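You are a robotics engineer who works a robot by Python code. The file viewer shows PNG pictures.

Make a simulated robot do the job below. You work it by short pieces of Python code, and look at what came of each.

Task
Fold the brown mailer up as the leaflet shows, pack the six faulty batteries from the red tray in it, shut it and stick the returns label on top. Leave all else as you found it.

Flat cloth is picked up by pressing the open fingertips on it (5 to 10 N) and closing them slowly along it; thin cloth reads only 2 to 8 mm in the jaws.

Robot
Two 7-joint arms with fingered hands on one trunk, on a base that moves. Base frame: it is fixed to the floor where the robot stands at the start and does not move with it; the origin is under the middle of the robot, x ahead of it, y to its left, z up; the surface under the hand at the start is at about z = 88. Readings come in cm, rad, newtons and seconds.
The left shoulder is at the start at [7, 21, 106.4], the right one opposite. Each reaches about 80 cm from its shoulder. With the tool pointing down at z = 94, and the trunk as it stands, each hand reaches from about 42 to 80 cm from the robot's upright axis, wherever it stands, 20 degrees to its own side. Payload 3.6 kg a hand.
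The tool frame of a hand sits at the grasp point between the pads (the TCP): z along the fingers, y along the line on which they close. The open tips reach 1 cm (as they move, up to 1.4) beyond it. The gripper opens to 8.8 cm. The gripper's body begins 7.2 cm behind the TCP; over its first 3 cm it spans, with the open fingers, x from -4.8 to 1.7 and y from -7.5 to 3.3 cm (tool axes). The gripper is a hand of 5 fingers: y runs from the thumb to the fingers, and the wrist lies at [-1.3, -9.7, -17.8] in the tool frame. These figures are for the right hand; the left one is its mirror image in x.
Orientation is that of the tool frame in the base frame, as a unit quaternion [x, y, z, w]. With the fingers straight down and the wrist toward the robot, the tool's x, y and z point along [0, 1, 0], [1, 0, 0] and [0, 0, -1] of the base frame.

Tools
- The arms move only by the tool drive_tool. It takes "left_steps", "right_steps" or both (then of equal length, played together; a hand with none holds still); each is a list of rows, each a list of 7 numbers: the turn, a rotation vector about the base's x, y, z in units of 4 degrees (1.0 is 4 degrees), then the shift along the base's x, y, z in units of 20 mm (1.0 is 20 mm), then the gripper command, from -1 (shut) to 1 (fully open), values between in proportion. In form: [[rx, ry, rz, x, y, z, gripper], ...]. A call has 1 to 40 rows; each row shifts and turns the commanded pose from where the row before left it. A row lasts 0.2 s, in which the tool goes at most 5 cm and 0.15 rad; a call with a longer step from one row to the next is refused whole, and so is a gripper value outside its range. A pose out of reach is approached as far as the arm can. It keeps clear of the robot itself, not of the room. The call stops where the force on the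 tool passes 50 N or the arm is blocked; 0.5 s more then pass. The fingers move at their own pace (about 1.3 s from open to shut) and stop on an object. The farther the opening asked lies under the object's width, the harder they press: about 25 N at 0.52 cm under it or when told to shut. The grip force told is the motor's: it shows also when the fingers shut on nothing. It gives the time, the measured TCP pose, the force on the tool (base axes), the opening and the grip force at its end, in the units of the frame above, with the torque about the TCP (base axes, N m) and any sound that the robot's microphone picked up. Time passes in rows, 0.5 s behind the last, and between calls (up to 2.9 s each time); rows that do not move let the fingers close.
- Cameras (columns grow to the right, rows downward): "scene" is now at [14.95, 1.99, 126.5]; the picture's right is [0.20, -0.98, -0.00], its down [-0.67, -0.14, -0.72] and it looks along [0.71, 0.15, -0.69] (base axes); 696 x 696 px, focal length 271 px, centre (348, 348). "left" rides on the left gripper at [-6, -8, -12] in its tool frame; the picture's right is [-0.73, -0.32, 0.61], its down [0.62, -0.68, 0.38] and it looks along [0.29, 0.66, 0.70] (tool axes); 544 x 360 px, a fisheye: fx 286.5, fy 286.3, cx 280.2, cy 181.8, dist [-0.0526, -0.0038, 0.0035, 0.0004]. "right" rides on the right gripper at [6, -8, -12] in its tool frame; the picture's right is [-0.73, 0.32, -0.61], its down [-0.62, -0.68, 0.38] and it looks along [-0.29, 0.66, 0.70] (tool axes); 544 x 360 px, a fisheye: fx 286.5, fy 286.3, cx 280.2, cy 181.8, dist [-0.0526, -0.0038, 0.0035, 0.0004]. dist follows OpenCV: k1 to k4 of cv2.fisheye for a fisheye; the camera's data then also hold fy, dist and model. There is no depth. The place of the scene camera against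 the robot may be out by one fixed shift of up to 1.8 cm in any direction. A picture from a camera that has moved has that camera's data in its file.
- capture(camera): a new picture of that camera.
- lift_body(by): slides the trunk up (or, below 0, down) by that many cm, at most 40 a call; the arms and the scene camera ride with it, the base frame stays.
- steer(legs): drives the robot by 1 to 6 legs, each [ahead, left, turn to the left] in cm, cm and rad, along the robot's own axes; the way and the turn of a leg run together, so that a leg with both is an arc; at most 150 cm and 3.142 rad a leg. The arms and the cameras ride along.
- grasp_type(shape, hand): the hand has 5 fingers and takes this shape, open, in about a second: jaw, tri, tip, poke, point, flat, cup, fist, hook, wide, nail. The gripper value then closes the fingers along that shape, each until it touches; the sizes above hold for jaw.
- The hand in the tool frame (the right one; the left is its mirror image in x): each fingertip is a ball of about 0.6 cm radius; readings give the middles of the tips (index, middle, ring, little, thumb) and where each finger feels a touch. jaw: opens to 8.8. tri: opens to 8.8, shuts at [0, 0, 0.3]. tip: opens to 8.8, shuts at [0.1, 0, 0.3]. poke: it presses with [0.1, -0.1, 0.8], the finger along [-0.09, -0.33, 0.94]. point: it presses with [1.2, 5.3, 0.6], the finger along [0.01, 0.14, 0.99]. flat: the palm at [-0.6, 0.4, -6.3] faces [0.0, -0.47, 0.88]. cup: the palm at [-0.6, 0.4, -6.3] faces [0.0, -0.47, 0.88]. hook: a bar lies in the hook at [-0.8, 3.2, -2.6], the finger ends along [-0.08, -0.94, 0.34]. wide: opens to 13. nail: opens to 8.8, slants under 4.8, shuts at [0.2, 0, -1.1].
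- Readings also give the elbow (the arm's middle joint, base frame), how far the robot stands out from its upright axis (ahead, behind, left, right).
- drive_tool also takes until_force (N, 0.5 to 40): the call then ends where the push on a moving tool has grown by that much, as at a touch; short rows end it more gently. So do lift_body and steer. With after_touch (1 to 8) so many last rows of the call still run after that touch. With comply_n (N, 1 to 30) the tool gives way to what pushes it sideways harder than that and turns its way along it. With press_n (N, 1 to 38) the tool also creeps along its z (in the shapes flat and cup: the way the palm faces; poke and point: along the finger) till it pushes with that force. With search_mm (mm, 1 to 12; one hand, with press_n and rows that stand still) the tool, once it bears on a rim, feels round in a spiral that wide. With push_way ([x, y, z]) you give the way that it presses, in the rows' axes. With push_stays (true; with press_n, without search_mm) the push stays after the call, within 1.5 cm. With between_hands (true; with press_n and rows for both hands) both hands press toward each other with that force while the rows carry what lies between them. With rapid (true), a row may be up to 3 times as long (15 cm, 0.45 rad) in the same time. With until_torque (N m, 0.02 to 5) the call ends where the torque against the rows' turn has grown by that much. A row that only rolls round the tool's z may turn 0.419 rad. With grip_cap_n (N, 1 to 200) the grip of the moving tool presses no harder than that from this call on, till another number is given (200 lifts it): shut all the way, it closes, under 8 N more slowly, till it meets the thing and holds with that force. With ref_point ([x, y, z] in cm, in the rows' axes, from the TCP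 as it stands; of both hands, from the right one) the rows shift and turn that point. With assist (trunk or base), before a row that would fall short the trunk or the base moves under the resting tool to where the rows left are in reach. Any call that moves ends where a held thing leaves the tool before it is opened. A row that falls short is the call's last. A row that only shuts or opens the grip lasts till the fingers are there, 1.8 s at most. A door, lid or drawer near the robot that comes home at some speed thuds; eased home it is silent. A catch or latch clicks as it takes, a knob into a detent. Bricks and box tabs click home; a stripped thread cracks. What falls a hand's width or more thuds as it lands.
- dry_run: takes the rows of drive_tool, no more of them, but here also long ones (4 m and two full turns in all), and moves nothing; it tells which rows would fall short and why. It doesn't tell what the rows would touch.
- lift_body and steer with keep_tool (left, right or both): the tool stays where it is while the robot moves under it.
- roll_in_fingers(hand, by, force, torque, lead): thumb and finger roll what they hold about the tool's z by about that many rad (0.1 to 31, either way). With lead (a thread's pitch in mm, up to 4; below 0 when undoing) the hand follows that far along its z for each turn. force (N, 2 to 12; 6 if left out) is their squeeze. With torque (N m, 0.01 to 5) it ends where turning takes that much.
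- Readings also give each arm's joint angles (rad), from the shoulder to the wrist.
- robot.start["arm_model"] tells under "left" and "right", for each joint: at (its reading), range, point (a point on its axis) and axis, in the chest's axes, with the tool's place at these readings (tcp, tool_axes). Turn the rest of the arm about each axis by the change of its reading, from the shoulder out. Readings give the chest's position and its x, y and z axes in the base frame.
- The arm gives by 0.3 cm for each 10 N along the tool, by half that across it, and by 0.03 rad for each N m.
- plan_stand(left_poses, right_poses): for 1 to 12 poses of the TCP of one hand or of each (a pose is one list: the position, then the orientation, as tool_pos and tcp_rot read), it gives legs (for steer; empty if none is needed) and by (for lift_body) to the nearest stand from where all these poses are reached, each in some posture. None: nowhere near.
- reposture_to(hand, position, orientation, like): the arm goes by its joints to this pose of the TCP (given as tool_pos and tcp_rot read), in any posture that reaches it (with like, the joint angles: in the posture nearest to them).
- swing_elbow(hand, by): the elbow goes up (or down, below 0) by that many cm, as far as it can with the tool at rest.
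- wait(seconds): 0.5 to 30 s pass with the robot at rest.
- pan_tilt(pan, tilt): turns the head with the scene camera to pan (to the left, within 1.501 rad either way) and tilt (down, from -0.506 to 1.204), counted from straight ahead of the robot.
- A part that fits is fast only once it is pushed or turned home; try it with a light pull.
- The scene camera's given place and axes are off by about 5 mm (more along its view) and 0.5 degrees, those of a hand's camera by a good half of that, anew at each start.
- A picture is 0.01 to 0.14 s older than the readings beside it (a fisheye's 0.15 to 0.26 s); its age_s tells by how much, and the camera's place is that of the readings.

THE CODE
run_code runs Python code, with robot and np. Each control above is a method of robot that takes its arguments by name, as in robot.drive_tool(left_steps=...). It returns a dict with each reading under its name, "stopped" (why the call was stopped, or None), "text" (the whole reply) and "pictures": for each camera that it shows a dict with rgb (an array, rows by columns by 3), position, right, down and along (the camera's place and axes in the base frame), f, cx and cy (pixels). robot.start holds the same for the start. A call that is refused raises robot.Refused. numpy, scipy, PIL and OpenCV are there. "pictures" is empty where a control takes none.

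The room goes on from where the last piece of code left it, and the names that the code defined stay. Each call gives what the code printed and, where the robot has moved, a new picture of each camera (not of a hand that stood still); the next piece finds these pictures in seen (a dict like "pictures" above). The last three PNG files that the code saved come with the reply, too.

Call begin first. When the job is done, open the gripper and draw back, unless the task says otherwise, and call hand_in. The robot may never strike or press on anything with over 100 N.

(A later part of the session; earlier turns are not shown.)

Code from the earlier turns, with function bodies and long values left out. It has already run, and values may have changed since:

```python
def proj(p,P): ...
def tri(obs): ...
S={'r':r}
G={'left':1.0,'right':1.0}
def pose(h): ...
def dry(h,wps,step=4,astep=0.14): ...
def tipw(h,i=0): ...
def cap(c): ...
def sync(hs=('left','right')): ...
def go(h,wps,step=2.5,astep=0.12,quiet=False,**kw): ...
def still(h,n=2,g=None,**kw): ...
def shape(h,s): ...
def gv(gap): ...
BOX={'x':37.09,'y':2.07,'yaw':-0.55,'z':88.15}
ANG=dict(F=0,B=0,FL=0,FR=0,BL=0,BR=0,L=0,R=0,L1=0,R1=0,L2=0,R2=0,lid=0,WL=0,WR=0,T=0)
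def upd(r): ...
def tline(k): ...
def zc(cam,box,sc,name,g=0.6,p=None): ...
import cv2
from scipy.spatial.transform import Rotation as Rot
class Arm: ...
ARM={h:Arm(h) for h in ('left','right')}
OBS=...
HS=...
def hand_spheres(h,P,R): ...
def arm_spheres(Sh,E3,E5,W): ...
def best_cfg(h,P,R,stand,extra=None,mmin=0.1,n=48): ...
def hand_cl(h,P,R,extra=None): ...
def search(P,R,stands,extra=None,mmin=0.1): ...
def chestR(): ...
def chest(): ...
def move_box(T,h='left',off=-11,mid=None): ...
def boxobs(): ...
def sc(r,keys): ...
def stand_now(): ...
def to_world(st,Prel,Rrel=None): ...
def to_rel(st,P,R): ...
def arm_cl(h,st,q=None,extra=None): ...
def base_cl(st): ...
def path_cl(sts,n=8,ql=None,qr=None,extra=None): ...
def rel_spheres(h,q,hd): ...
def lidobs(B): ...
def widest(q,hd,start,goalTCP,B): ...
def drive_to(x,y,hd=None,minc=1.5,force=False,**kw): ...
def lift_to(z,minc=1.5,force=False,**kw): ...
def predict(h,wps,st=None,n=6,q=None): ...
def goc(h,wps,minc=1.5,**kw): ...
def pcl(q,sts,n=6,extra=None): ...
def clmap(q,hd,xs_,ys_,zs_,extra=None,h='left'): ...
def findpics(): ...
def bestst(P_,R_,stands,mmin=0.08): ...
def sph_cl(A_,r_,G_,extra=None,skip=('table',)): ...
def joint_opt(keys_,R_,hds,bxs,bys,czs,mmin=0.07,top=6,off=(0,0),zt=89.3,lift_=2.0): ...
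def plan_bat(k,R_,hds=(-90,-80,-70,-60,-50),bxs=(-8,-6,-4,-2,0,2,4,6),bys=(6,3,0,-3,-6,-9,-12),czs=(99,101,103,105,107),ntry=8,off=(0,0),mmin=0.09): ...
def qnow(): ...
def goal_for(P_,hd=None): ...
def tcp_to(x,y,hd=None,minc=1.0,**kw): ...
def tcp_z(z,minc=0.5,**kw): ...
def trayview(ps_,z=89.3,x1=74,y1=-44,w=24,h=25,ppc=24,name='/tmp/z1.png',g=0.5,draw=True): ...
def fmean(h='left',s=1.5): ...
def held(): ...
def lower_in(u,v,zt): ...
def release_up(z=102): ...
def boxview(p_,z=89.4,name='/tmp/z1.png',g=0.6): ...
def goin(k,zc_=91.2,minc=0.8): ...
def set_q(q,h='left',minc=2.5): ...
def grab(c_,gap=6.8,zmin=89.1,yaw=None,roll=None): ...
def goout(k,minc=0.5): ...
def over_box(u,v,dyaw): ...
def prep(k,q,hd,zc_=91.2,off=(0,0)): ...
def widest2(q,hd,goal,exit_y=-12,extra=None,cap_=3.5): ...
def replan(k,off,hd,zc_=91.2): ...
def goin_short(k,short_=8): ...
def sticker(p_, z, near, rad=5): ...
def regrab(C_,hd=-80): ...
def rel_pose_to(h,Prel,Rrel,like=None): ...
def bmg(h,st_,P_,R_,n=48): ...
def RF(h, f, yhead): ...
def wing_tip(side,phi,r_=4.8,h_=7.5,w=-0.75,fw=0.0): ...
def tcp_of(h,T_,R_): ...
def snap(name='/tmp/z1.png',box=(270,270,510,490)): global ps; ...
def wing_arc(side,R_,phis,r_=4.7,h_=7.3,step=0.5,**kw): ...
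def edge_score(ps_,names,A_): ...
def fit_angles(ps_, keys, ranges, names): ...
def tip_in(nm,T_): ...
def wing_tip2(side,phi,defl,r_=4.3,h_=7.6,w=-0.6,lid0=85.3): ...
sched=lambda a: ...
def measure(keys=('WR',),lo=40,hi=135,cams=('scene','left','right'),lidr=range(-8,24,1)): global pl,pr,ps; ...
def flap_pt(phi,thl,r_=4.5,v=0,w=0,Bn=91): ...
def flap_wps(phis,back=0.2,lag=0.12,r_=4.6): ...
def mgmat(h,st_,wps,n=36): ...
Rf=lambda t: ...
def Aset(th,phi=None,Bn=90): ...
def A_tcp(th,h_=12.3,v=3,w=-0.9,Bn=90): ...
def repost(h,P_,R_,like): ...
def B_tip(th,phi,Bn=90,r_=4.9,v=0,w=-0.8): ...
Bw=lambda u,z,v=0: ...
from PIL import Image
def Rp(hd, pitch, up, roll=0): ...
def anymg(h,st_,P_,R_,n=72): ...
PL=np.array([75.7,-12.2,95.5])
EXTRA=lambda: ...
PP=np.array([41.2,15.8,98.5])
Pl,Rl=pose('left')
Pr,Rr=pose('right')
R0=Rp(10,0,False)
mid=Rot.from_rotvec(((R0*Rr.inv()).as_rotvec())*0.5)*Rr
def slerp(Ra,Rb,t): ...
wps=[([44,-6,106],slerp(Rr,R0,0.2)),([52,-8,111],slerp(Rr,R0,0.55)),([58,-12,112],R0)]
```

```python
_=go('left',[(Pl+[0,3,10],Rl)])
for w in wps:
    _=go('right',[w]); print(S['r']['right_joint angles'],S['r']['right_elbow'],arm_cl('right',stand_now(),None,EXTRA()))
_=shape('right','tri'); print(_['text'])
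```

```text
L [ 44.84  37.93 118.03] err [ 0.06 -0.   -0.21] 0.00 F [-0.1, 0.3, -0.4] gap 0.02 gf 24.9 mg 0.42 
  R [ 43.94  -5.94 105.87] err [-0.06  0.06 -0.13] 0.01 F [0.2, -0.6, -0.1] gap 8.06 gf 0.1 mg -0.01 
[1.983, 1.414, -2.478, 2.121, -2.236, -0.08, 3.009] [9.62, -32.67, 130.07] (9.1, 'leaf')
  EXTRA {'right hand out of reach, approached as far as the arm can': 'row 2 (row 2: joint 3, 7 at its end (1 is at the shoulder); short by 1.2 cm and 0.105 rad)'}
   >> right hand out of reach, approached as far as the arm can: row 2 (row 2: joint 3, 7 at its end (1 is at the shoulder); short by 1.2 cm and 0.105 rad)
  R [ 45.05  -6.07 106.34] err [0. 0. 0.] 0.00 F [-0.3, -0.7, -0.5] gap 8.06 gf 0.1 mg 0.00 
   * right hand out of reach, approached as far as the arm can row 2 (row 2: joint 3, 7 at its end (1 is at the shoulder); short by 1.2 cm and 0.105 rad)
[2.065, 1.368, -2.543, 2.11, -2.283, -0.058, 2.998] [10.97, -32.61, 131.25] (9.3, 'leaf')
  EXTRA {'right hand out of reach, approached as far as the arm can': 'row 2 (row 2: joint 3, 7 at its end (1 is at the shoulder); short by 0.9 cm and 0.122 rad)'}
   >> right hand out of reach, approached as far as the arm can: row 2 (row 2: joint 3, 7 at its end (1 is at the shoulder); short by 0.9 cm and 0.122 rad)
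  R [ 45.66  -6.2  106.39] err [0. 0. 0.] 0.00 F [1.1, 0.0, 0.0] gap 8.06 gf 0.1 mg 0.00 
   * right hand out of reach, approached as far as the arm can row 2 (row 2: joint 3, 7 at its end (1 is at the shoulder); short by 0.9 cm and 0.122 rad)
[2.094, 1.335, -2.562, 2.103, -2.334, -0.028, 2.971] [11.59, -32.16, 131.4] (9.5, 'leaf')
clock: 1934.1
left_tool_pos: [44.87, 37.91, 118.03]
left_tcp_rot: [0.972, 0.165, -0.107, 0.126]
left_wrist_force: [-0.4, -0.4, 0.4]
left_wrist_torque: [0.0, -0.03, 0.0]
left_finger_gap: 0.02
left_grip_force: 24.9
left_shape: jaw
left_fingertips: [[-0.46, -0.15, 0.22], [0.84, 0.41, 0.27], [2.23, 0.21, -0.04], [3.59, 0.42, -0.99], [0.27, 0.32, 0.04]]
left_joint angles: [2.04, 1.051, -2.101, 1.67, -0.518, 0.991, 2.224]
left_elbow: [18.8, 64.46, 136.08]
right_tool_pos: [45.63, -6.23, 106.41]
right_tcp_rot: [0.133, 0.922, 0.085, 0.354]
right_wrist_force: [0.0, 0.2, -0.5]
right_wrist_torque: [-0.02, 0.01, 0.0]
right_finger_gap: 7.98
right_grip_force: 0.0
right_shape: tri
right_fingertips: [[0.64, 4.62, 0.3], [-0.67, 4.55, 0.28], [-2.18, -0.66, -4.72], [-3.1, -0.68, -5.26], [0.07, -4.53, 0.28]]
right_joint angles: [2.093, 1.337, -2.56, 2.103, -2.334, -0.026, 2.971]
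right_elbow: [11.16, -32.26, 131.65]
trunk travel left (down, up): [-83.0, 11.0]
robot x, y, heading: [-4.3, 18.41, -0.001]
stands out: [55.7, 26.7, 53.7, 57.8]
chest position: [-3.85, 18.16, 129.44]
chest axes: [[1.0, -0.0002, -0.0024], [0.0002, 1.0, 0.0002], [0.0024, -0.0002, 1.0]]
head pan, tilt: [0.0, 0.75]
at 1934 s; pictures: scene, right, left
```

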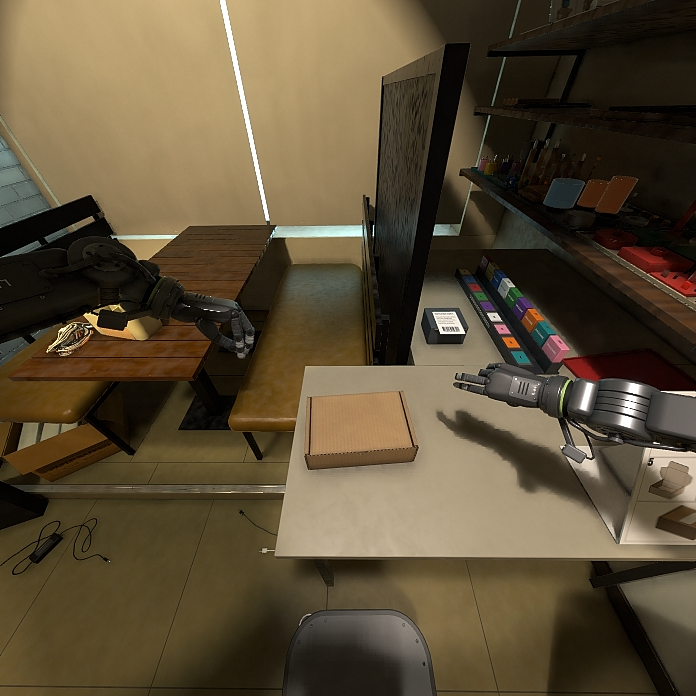

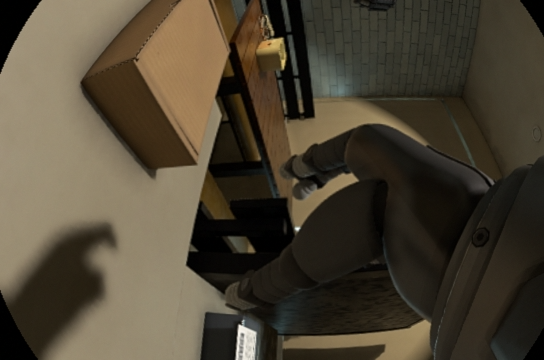

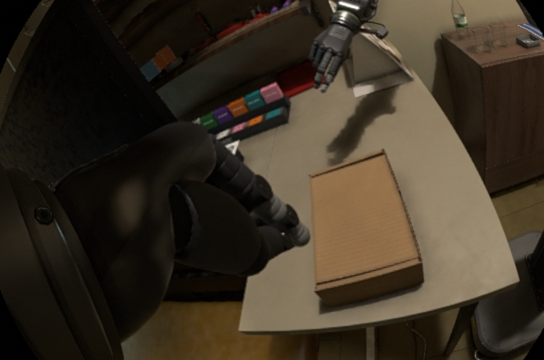

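```python
st=stand_now(); q0=np.array(S['r']['right_joint angles'])
Pt=np.array([60,-10,110.])
o=ARM['right'].ikall(*to_rel(st,Pt,R0),n=180)
idx=np.argsort(-o['mg'])[:60:6]
for i in idx: print(o['mg'][i].round(2),o['Q'][i].round(2),to_world(st,o['E'][i]).round(0))
m=(o['Q'][:,4]<-1)&(o['Q'][:,5]>0)&(o['Q'][:,2]<-1.2)
i=np.argmax(np.where(m,o['mg'],-9)); q1=o['Q'][i]; print(q1.round(2),o['mg'][i])
for t in np.linspace(0,1,11):
    q=q0+(q1-q0)*t; f=ARM['right'].fk(q); print(round(t,1),to_world(st,f['P']).round(0),to_world(st,f['E']).round(0),arm_cl('right',st,q,EXTRA()))
```

```text
0.73 [ 1.32  1.08 -1.56  1.78  0.69 -0.67 -2.2 ] [ 19. -28. 125.]
0.7 [ 1.21  1.08 -1.42  1.78  0.7  -0.71 -2.26] [ 18. -28. 124.]
0.58 [ 1.64  1.05 -1.98  1.78  0.64 -0.57 -1.97] [ 20. -28. 130.]
0.47 [ 0.79  0.98 -0.85  1.78  0.7  -0.87 -2.53] [ 17. -27. 117.]
0.43 [ 0.91  1.02 -1.02  1.78 -2.43  0.82  0.69] [ 18. -28. 120.]
0.42 [ 0.79  0.98 -0.85  1.78 -2.44  0.87  0.61] [ 17. -27. 117.]
0.41 [ 0.69  0.92 -0.7   1.78 -2.45  0.92  0.53] [ 17. -26. 115.]
0.39 [ 0.62  0.86 -0.58  1.78 -2.47  0.98  0.45] [ 17. -25. 114.]
0.37 [ 0.56  0.79 -0.47  1.78 -2.49  1.03  0.37] [ 17. -23. 112.]
0.34 [ 1.69  1.04 -2.05  1.78 -2.52  0.55  1.21] [ 20. -28. 130.]
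[ 1.05  1.06 -1.21  1.78 -2.43  0.76  0.78] 0.43047180354981274
0.0 [ 45.  -6. 107.] [ 11. -32. 132.] (9.5, 'leaf')
0.1 [ 47.  -7. 107.] [ 12. -32. 131.] (9.5, 'leaf')
0.2 [ 49.  -7. 108.] [ 13. -31. 131.] (9.3, 'leaf')
0.3 [ 51.  -8. 108.] [ 14. -31. 130.] (9.4, 'leaf')
0.4 [ 53.  -8. 109.] [ 15. -31. 130.] (9.6, 'leaf')
0.5 [ 55.  -8. 110.] [ 16. -30. 129.] (9.3, 'leaf')
0.6 [ 56.  -8. 110.] [ 17. -30. 127.] (9.0, 'leaf')
0.7 [ 58.  -8. 111.] [ 17. -29. 126.] (8.7, 'leaf')
0.8 [ 59.  -8. 111.] [ 18. -29. 125.] (8.3, 'leaf')
0.9 [ 59.  -9. 111.] [ 18. -28. 123.] (7.9, 'leaf')
1.0 [ 60. -10. 110.] [ 18. -28. 122.] (7.3, 'leaf')
at 1934 s; pictures: none, as the robot has not moved
```

```python
sync(['left','right'])
repost('right',Pt,R0,q1)
print(arm_cl('right',stand_now(),None,EXTRA()))
lift_to(122)
print(S['r']['right_joint angles'],S['r']['right_elbow'],arm_cl('right',stand_now(),None,EXTRA()))
```

```text
right None right_joint angles: [1.052, 1.079, -1.211, 1.82, -2.436, 0.775, 0.799] [ 60.  -10.1 110. ] right_elbow: [18.15, -28.39, 121.79]
(7.7, 'leaf')
lift None [ -4.3  18.4  -0.1 121.9] (4.7, 'leaf') L [ 44.88  37.83 110.77]
[1.026, 1.073, -1.175, 1.82, -2.433, 0.785, 0.782] [17.76, -28.73, 114.13] (4.6, 'leaf')
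at 1940 s; pictures: scene, right, left
```

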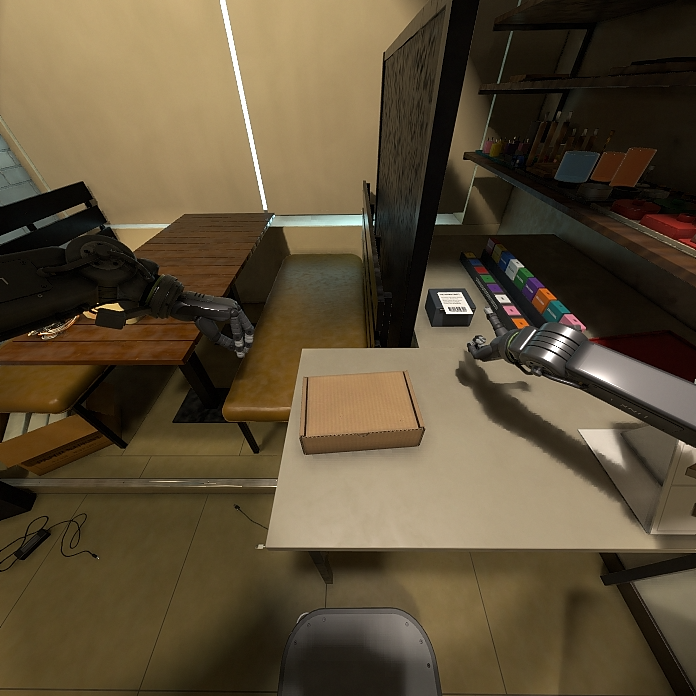

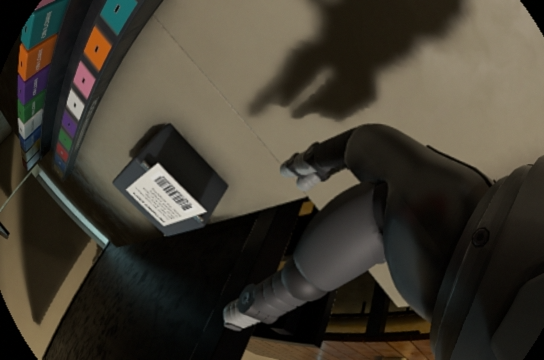

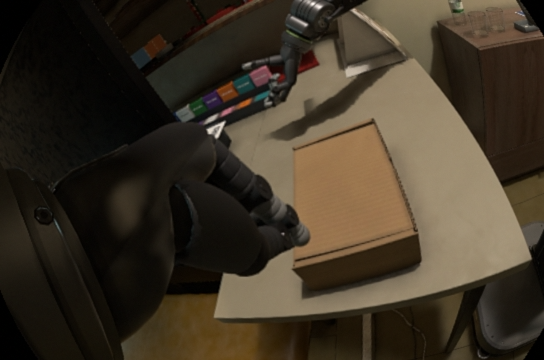

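```python
R0=Rp(3,0,False)
pA=cap('right')
_=goc('right',[([66,-7,103],R0,gv(3.0))]); _=still('right',2); pB=cap('right')
_=goc('right',[([69,-16,99],R0,gv(3.0))]); _=still('right',2); pC=cap('right')
_=goc('right',[([70.5,-12.2,96],R0,gv(3.0))]); _=still('right',2); pD=cap('right')
print(tline('right_fingertips'))
def cropat(p,X,r=70,sc=5):
    u,v=np.array(proj(p,np.array(X)[None])).reshape(2); b=(int(u-r),int(v-r),int(u+r),int(v+r))
    return zc(None,b,sc,None,g=0.8,p=p),b
ims=[];BX=[]
for p in (pA,pB,pC,pD):
    a,b=cropat(p,[79,-12.2,95.5]); ims.append(a); BX.append(b)
print(BX)
Image.fromarray(np.vstack([np.hstack(ims[:2]),np.hstack(ims[2:])])).save('/tmp/a.png')
```

```text
R [ 65.94  -6.81 103.03] err [-0.06  0.19  0.03] 0.00 F [0.5, -0.6, 0.1] gap 3.36 gf 2.5 mg 0.31 
   planned ((3.7, 'leaf'), 0.35, [24.0, -23.0, 114.0]) now (3.5, 'leaf') elbow [23.46, -23.4, 112.07]
  R [ 65.96  -6.8  103.02] err [-0.04  0.2   0.02] 0.00 F [-0.2, -0.7, 0.0] gap 2.89 gf 0.1 mg 0.31 
  R [ 68.98 -15.8   98.92] err [-0.02  0.2  -0.08] 0.01 F [0.1, 0.6, 0.7] gap 2.94 gf 0.1 mg 0.52 
   planned ((2.2, 'leaf'), 0.34, [23.0, -23.0, 112.0]) now (2.0, 'leaf') elbow [23.12, -23.8, 112.56]
  R [ 68.98 -15.84  98.92] err [-0.02  0.16 -0.08] 0.00 F [-0.2, 0.9, 0.1] gap 2.94 gf 0.1 mg 0.52 
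  R [ 70.45 -12.14  95.94] err [-0.05  0.06 -0.06] 0.00 F [-0.1, 0.0, -0.1] gap 2.94 gf 0.0 mg 0.41 
   planned ((2.6, 'leaf'), 0.44, [25.0, -20.0, 111.0]) now (3.5, 'leaf') elbow [24.75, -20.67, 110.58]
  R [ 70.44 -12.15  95.92] err [-0.06  0.05 -0.08] 0.00 F [-0.3, 0.1, -0.1] gap 2.94 gf 0.1 mg 0.41 
right_fingertips: [[0.69, 1.98, 0.42], [-0.81, 2.1, 0.27], [-2.05, -0.61, -4.69], [-3.08, -0.67, -5.22], [-0.09, -2.24, 0.13]]
[(96, 124, 236, 264), (109, 100, 249, 240), (175, 179, 315, 319), (136, 179, 276, 319)]
at 1946 s; pictures: scene, right, a.png
```

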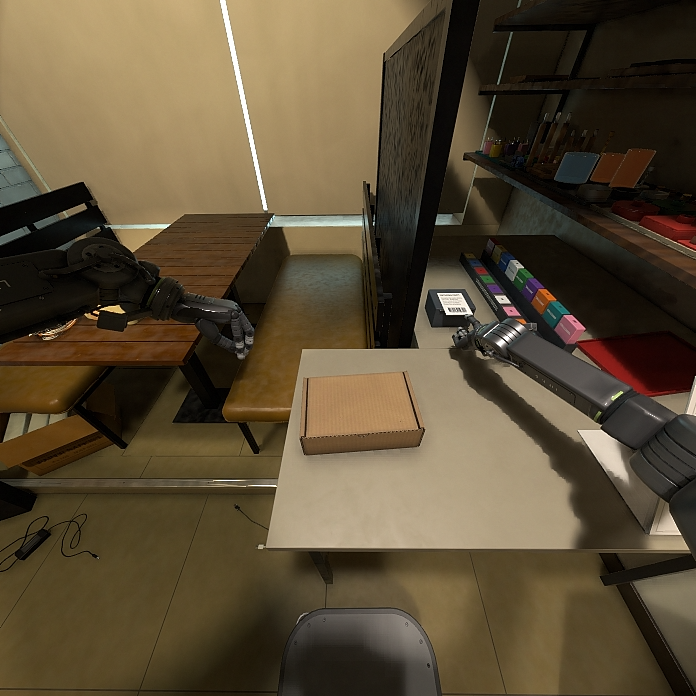

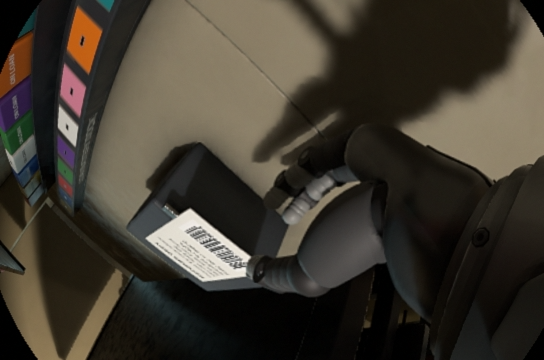

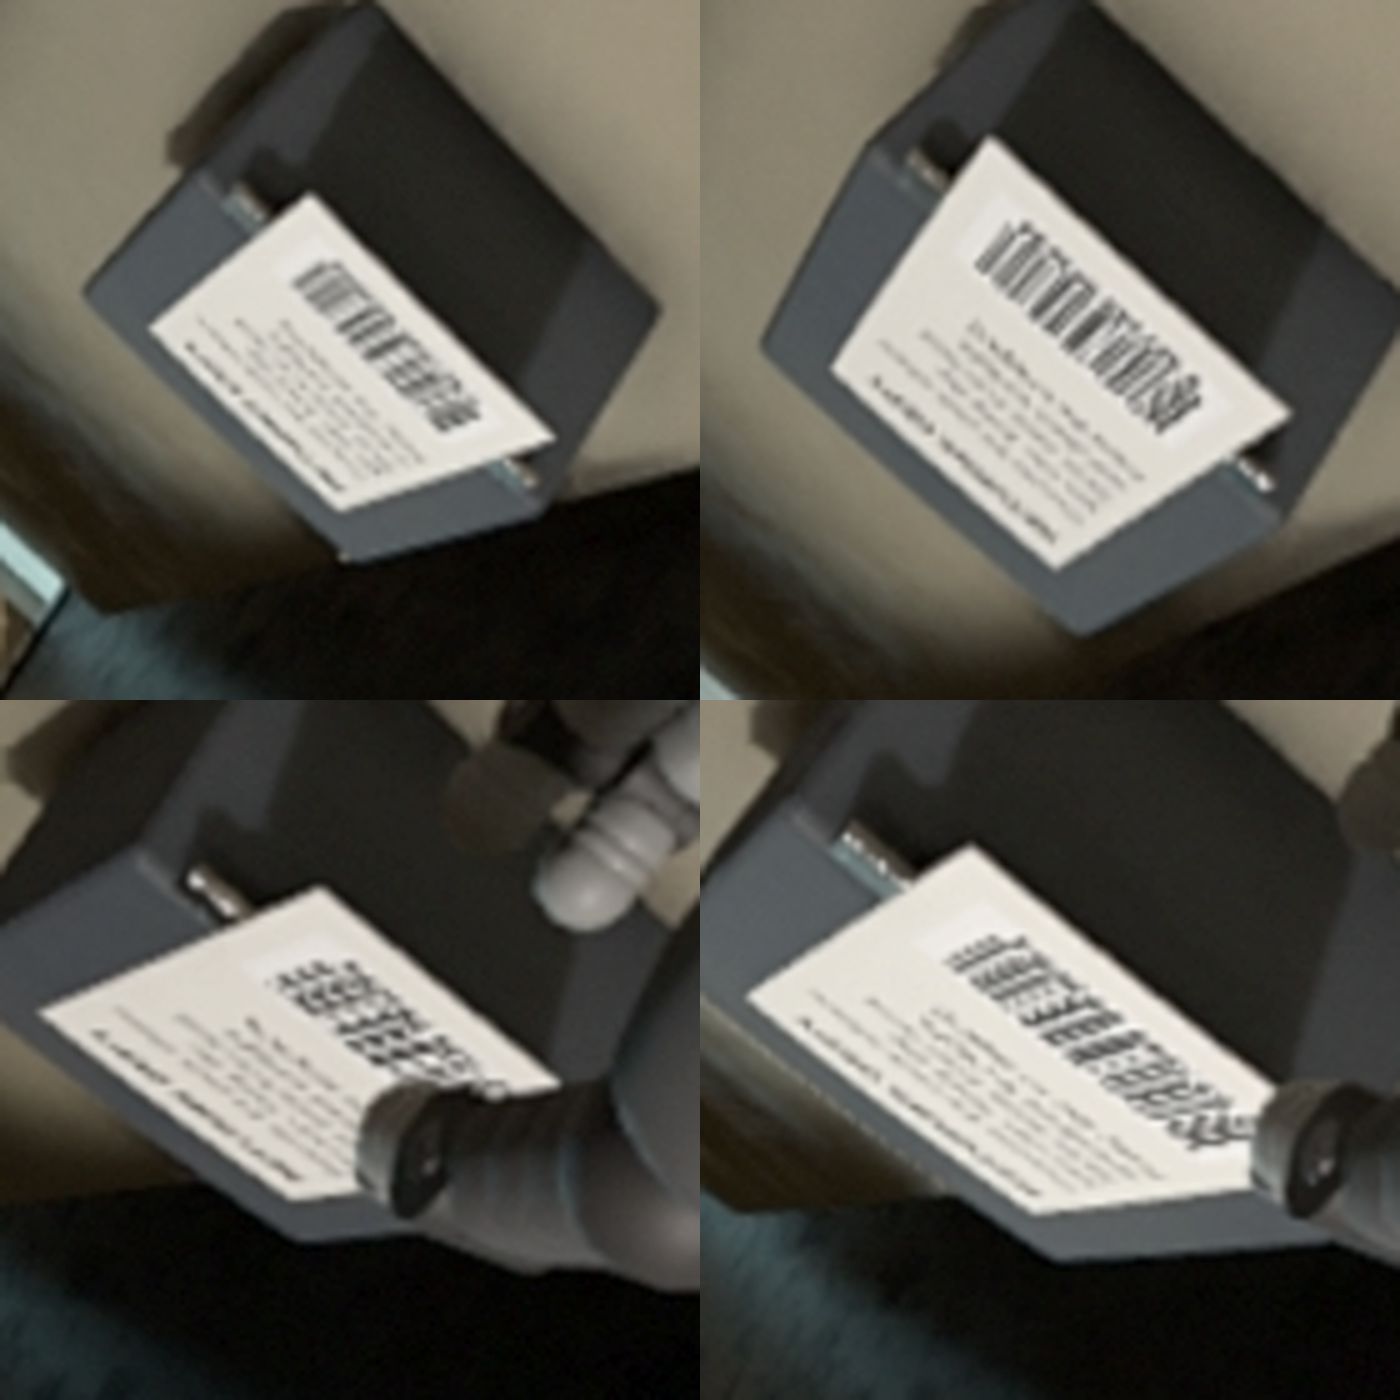

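```python
offs=[(0,0),(700,0),(0,700),(700,700)]
P4=[pA,pB,pC,pD]
pts={'NR':[(309,193),(990,134),(319,884),(971,843)],'NL':[(557,437),(1293,412),(563,1083),None],'FR':[(149,328),(832,371),(37,1013),(746,996)],'FL':[(337,513),(1057,573),(292,1201),(1034,1215)],
'barR':[(232,195),(914,160),(194,876),(844,835)],'dFR':[(84,294),(761,348),None,None],'dBNL':[(661,309),None,None,None]}
LR={}
for k,v in pts.items():
    ob=[(p,b[0]+(q[0]-o[0])/5-0.5,b[1]+(q[1]-o[1])/5-0.5) for p,b,o,q in zip(P4,BX,offs,v) if q]
    if len(ob)<2: continue
    X,res=tri(ob); LR[k]=X; print(k,X.round(2),res.round(2))
print(np.linalg.norm(LR['NL']-LR['NR']),np.linalg.norm(LR['FL']-LR['FR']),np.linalg.norm(LR['NL']-LR['FL']),np.linalg.norm(LR['NR']-LR['FR']))
a=zc(None,(220,150,340,300),8,None,g=0.7,p=pD).copy()
for i in (0,1,4):
    T=tipw('right',i); u,v=np.array(proj(pD,T[None])).reshape(2); rr=0.6/np.linalg.norm(T-pD['position'])*286*8
    cv2.circle(a,(int((u+.5-220)*8),int((v+.5-150)*8)),int(rr),(0,255,0),1)
Image.fromarray(a).save('/tmp/a.png')
```

```text
NR [ 75.04 -15.9   95.55] [0.03 0.04 0.04 0.05]
NL [79.44 -7.05 92.68] [0.49 0.39 0.27]
FR [ 86.72 -16.04  95.54] [0.04 0.05 0.08 0.04]
FL [86.75 -8.4  95.62] [0.09 0.05 0.03 0.06]
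barR [ 77.67 -17.    95.39] [0.1  0.13 0.01 0.03]
dFR [ 89.27 -18.14  95.22] [0. 0.]
10.294579092439708 7.643402661697916 7.992185492117352 11.680832820830805
at 1946 s; pictures: a.png
```

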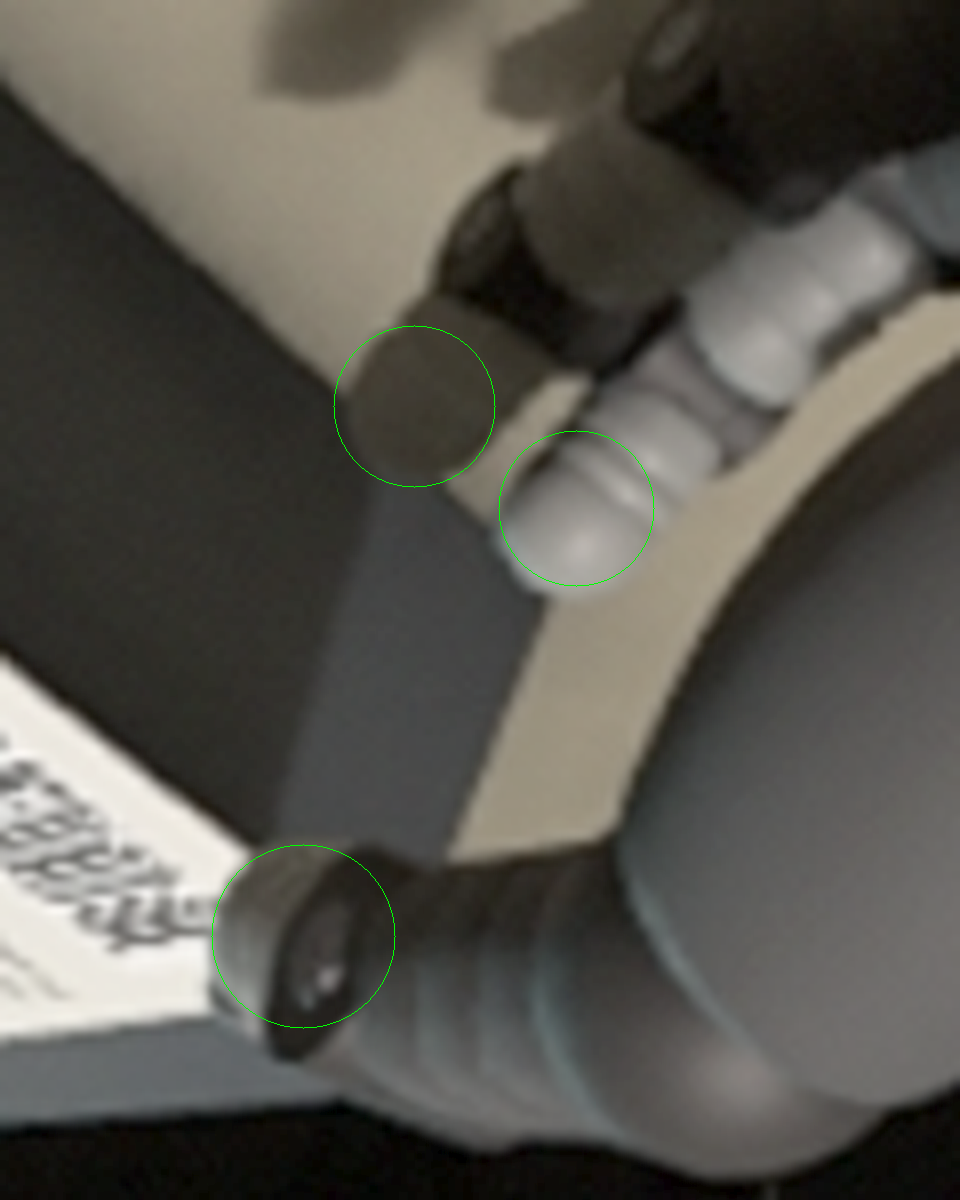

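```python
R0=Rp(0,0,False)
print(predict('right',[([73,-12.1,95.55],R0),([76,-12.1,95.55],R0)]))
_=goc('right',[([73,-12.1,95.5],R0,gv(2.6))],step=1.5)
_=go('right',[([75.95,-12.1,95.5],R0,gv(2.6))],step=0.5,until_force=3)
_=still('right',3)
print(tline('right_fingertips'),[tipw('right',i).round(2) for i in (0,1,4)], S['r']['right_elbow'],arm_cl('right',stand_now(),None,EXTRA()))
a=zc('right',(150,130,350,330),5,'/tmp/a.png',g=0.7)
```

```text
[((3.5, 'leaf'), 0.42, [27.0, -17.0, 111.0]), ((1.2, 'stand'), 0.46, [30.0, -12.0, 111.0])]
  R [ 72.98 -12.    95.58] err [-0.02  0.1   0.08] 0.00 F [0.0, 0.1, -0.1] gap 2.36 gf 0.0 mg 0.39 
   planned ((3.5, 'leaf'), 0.42, [27.0, -17.0, 111.0]) now (4.3, 'leaf') elbow [26.63, -18.11, 110.24]
  R [ 75.82 -12.01  95.45] err [-0.13  0.09 -0.05] 0.00 F [0.9, 0.1, 1.0] gap 2.36 gf 0.0 mg 0.55 
  R [ 75.83 -12.01  95.46] err [-0.12  0.09 -0.04] 0.00 F [-0.1, -0.4, -0.4] gap 2.36 gf 0.1 mg 0.55 
right_fingertips: [[0.72, 1.92, 0.22], [-0.84, 1.88, 0.46], [-2.07, -0.58, -4.59], [-3.03, -0.63, -5.21], [-0.01, -1.9, 0.32]] [array([ 76.04, -12.73,  93.54]), array([ 76.29, -11.17,  93.58]), array([ 76.15, -12.  ,  97.36])] [29.66, -14.21, 111.22] (1.9, 'stand')
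at 1949 s; pictures: scene, right, a.png
```

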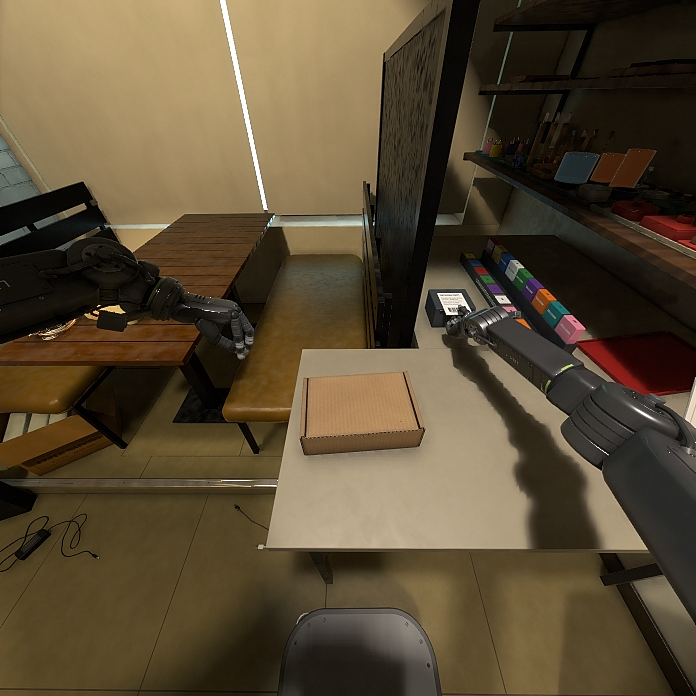

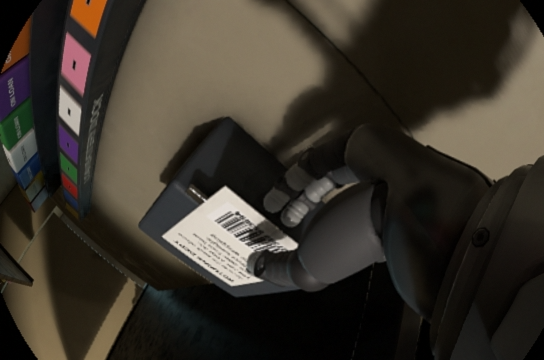

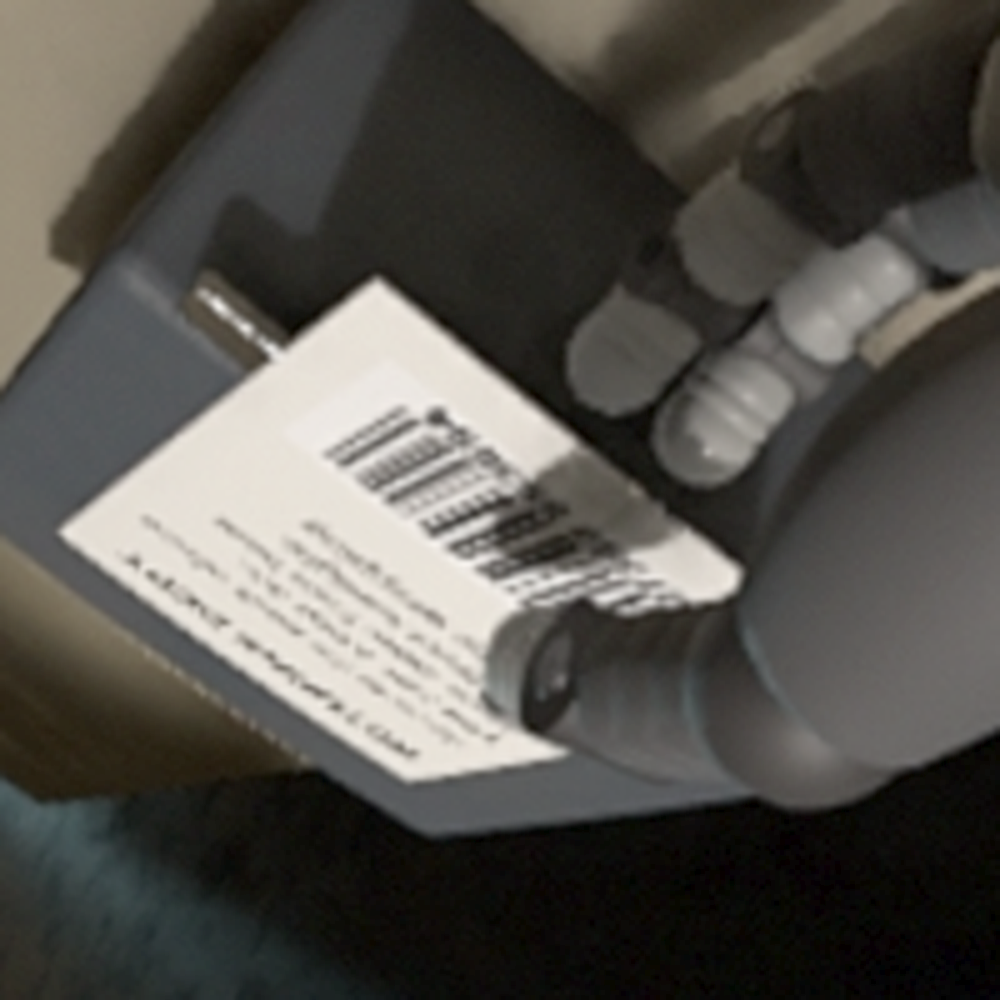

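```python
_=go('right',[([76.2,-12.1,95.58],R0,gv(2.6))],step=0.3)
_=still('right',3,g=gv(1.2),grip_cap_n=8)
print([tipw('right',i).round(2) for i in (0,1,4)])
_=still('right',6,g=-1,grip_cap_n=8)
print(_['text'])
print([tipw('right',i).round(2) for i in (0,1,4)])
pG=cap('right'); a=zc('right',(150,130,350,330),5,'/tmp/a.png',g=0.7,p=pG)
```

```text
R [ 76.03 -12.02  95.5 ] err [-0.17  0.08 -0.08] 0.00 F [-0.6, 0.1, 0.0] gap 2.36 gf 0.0 mg 0.57 
  R [ 76.02 -12.03  95.5 ] err [-0.18  0.07 -0.08] 0.00 F [0.2, -0.2, -0.1] gap 1.19 gf 0.1 mg 0.57 
[array([ 76.3 , -12.79,  94.31]), array([ 76.42, -11.29,  94.26]), array([ 76.19, -12.08,  96.64])]
  R [ 76.02 -12.03  95.5 ] err [-0.18  0.07 -0.08] 0.01 F [-0.1, -0.1, 0.5] gap 0.0 gf 7.7 mg 0.57 ('touch', [[0.78, -0.05, 0.32], [-0.82, 0.04, 0.23], None, None, [0.03, -0.08, 0.31]])
clock: 1953.2
left_tool_pos: [44.85, 38.06, 110.67]
left_tcp_rot: [0.972, 0.165, -0.107, 0.126]
left_wrist_force: [-0.3, 0.1, -0.3]
left_mean force: [0.08, 0.04, 0.17]
left_wrist_torque: [0.02, 0.02, 0.04]
left_finger_gap: 0.02
left_grip_force: 25.3
left_shape: jaw
left_fingertips: [[-0.46, -0.15, 0.22], [0.84, 0.41, 0.27], [2.23, 0.21, -0.04], [3.59, 0.42, -0.99], [0.27, 0.32, 0.04]]
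left_joint angles: [2.046, 1.054, -2.108, 1.677, -0.517, 0.986, 2.224]
left_elbow: [18.57, 64.62, 128.98]
right_tool_pos: [76.02, -12.03, 95.5]
right_tcp_rot: [-0.5, 0.502, -0.5, 0.498]
right_wrist_force: [-0.1, -0.1, 0.5]
right_mean force: [0.2, 0.19, 0.02]
right_wrist_torque: [-0.03, -0.03, -0.01]
right_finger_gap: 0.0
right_grip_force: 7.7
right_shape: tri
right_fingertips: [[0.8, 0.46, 0.33], [-0.79, 0.36, 0.32], [-2.06, -0.61, -5.19], [-2.97, -0.67, -5.66], [0.03, -0.46, 0.2]]
right_touch: [[0.78, -0.05, 0.32], [-0.82, 0.04, 0.23], -, -, [0.03, -0.08, 0.31]]
right_joint angles: [1.15, 0.452, -1.183, 0.691, -2.293, 0.508, 0.415]
right_elbow: [29.34, -13.74, 111.22]
right joints allow a turn about the tool's z of: [0.698, -1.047]
trunk travel left (down, up): [-75.6, 18.4]
robot x, y, heading: [-4.3, 18.41, -0.001]
stands out: [81.5, 26.7, 53.8, 38.7]
chest position: [-3.73, 18.33, 122.21]
chest axes: [[1.0, -0.0002, -0.0034], [0.0002, 1.0, -0.0004], [0.0034, 0.0004, 1.0]]
head pan, tilt: [0.0, 0.75]
[array([ 76.34, -12.83,  95.04]), array([ 76.34, -11.24,  95.14]), array([ 76.22, -12.06,  95.96])]
at 1953 s; pictures: scene, right, a.png
```

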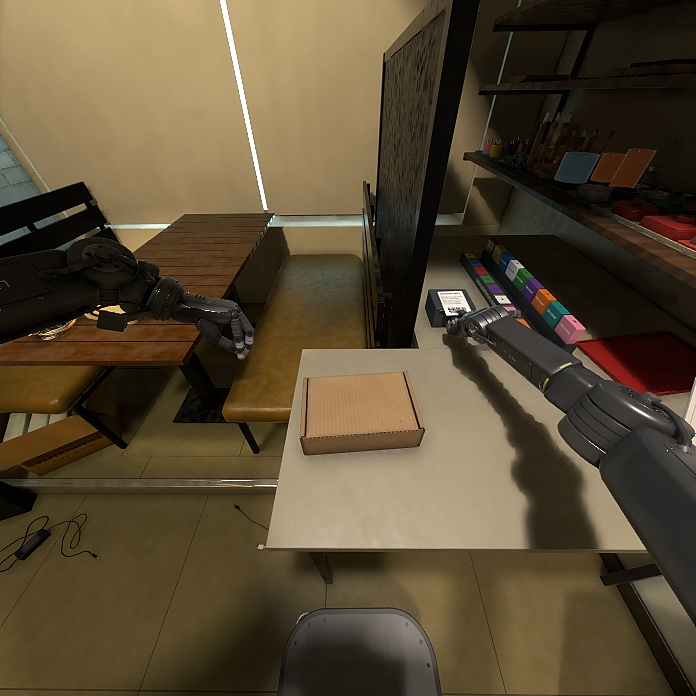

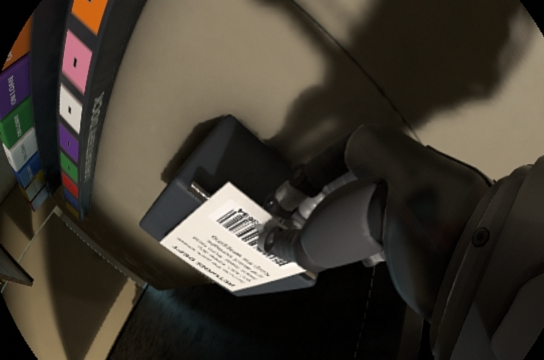

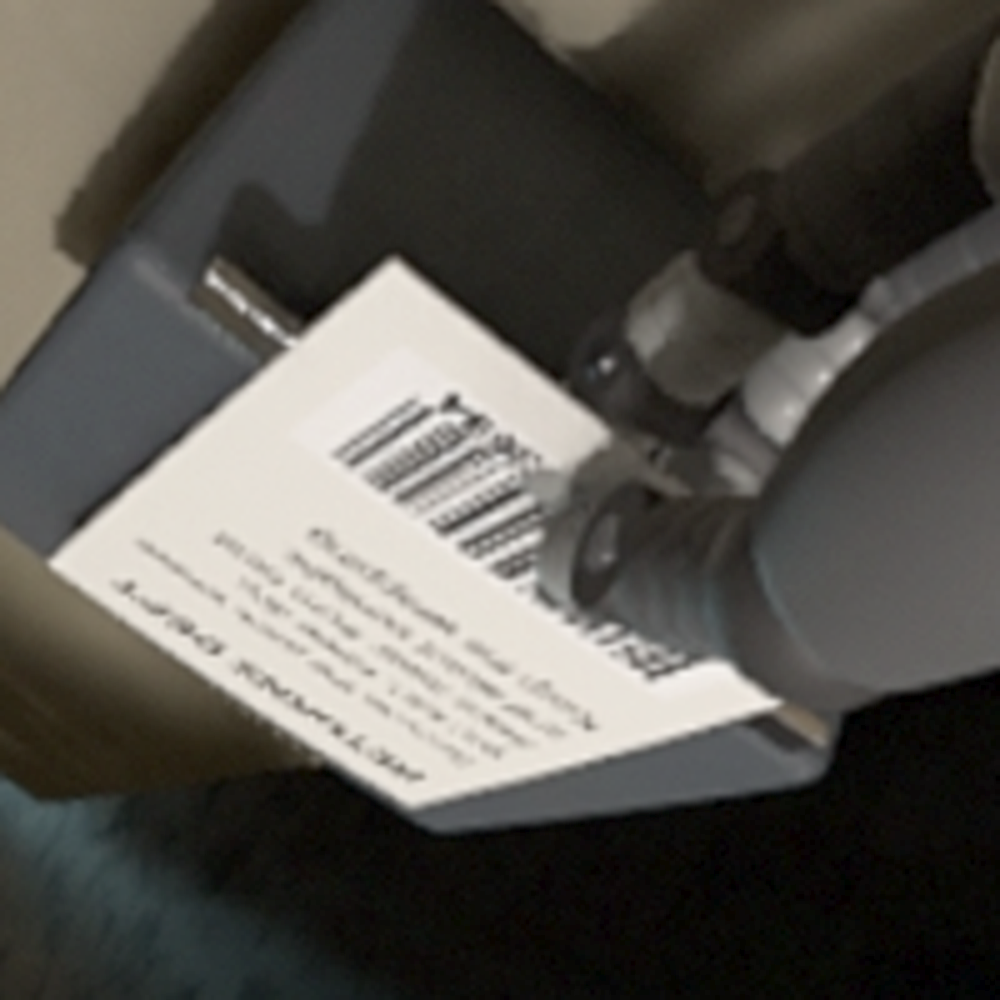

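```python
_=go('right',[([75.8,-12.1,97.0],R0,-1)],step=0.3,until_force=3)
p1=cap('right')
_=go('right',[([73,-12.1,101.0],R0,-1)],step=0.6,until_force=3)
_=still('right',3)
p2=cap('right')
Image.fromarray(np.hstack([zc(None,(120,110,360,350),3,None,g=0.7,p=p) for p in (p1,p2)])).save('/tmp/a.png')
```

```text
R [ 75.78 -12.04  97.  ] err [-0.02  0.06 -0.  ] 0.00 F [0.4, -0.5, -0.7] gap 0.0 gf 7.9 mg 0.53 ('touch', [[0.76, -0.04, 0.3], [-0.71, -0.04, 0.33], None, None, [-0.02, -0.11, 0.29]])
  R [ 72.96 -12.12 100.9 ] err [-0.04 -0.02 -0.1 ] 0.01 F [0.8, 0.7, -0.2] gap 0.0 gf 8.3 mg 0.45 ('touch', [[0.78, 0.04, 0.34], [-0.83, -0.06, 0.28], None, None, [0.01, -0.08, 0.33]])
  R [ 72.99 -12.11 100.95] err [-0.01 -0.01 -0.05] 0.01 F [-0.8, 0.8, -0.4] gap 0.0 gf 8.4 mg 0.45 ('touch', [[0.79, -0.03, 0.29], [-0.79, 0.01, 0.32], None, None, [0.01, -0.07, 0.28]])
at 1959 s; pictures: scene, right, a.png
```

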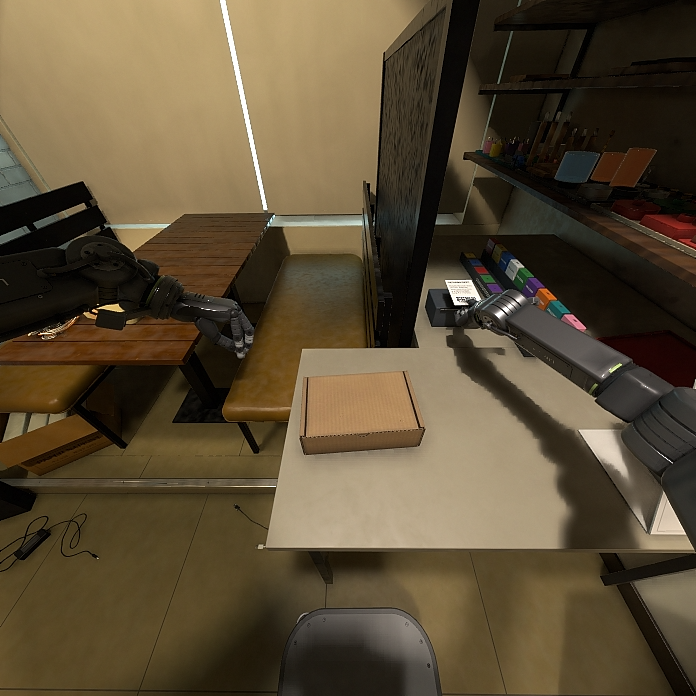

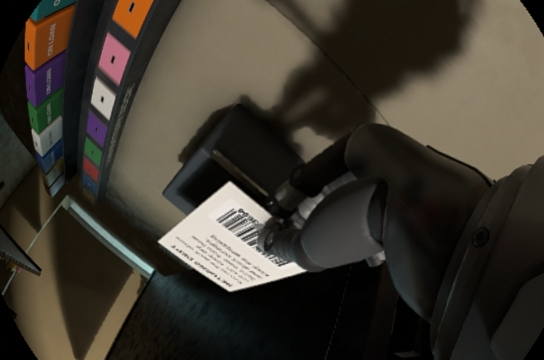

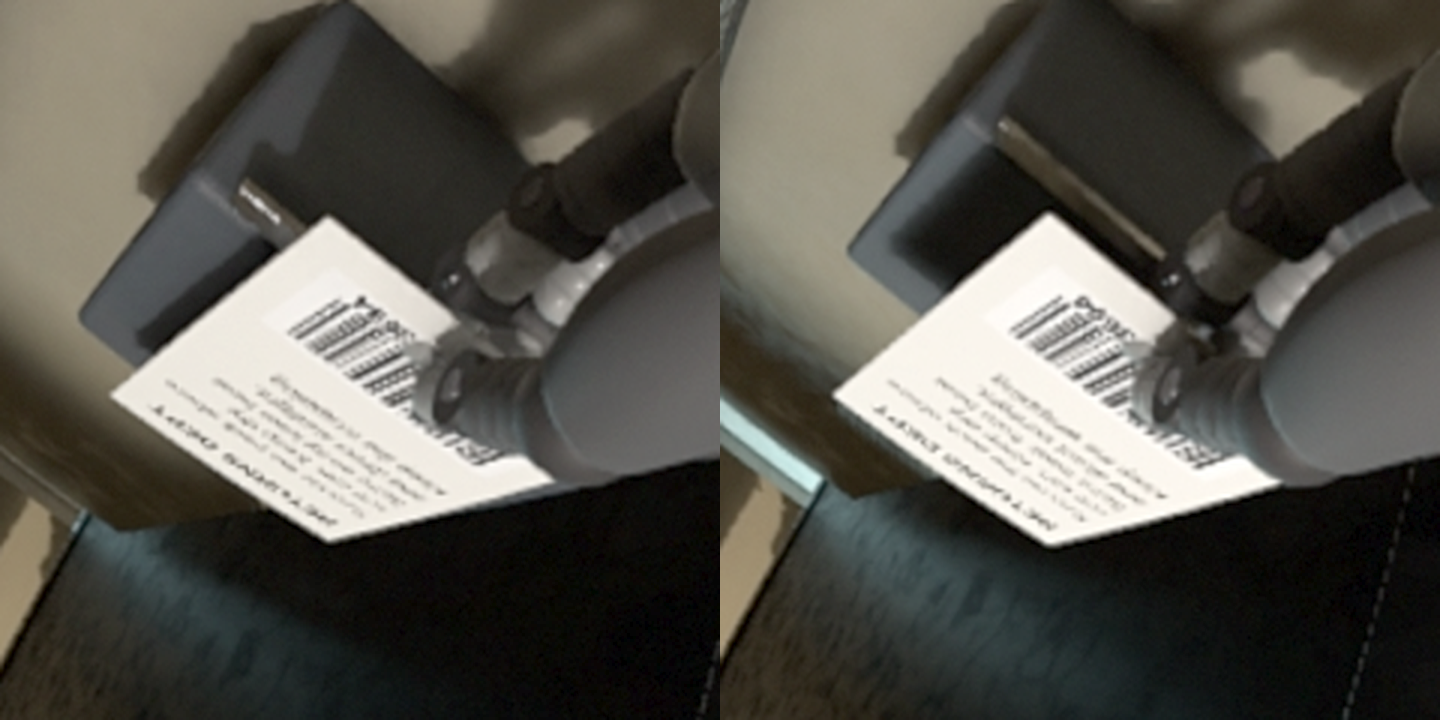

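```python
_=goc('right',[([70,-11,106.0],R0,-1)],step=1.5)
r=robot.pan_tilt(pan=1.5,tilt=1.1); upd(r); pa=cap('scene')
r=robot.pan_tilt(pan=-1.5,tilt=1.1); upd(r); pb=cap('scene')
r=robot.pan_tilt(pan=0,tilt=0.75); upd(r)
out=[]
for p in (pa,pb):
    a=((p['rgb']/255.)**0.6*255).astype(np.uint8).copy()
    for X in [(-31,-5,0),(-31,41,0),(-50,-5,0),(-50,52,0),(-50,18,0),(-31,52,0)]:
        u,v=np.array(proj(p,np.array([X],float))).reshape(2); cv2.circle(a,(int(u),int(v)),4,(0,255,0),-1)
    out.append(a)
Image.fromarray(np.hstack(out)).save('/tmp/a.png')
```

```text
R [ 69.85 -10.93 105.89] err [-0.15  0.07 -0.11] 0.01 F [-0.6, 0.4, 0.8] gap 0.0 gf 8.4 mg 0.43 ('touch', [[0.82, 0.01, 0.28], [-0.81, 0.08, 0.23], None, None, [0.03, -0.05, 0.29]])
   planned ((3.6, 'leaf'), 0.46, [26.0, -22.0, 115.0]) now (3.7, 'leaf') elbow [25.26, -22.14, 114.24]
at 1967 s; pictures: scene, right, a.png
```

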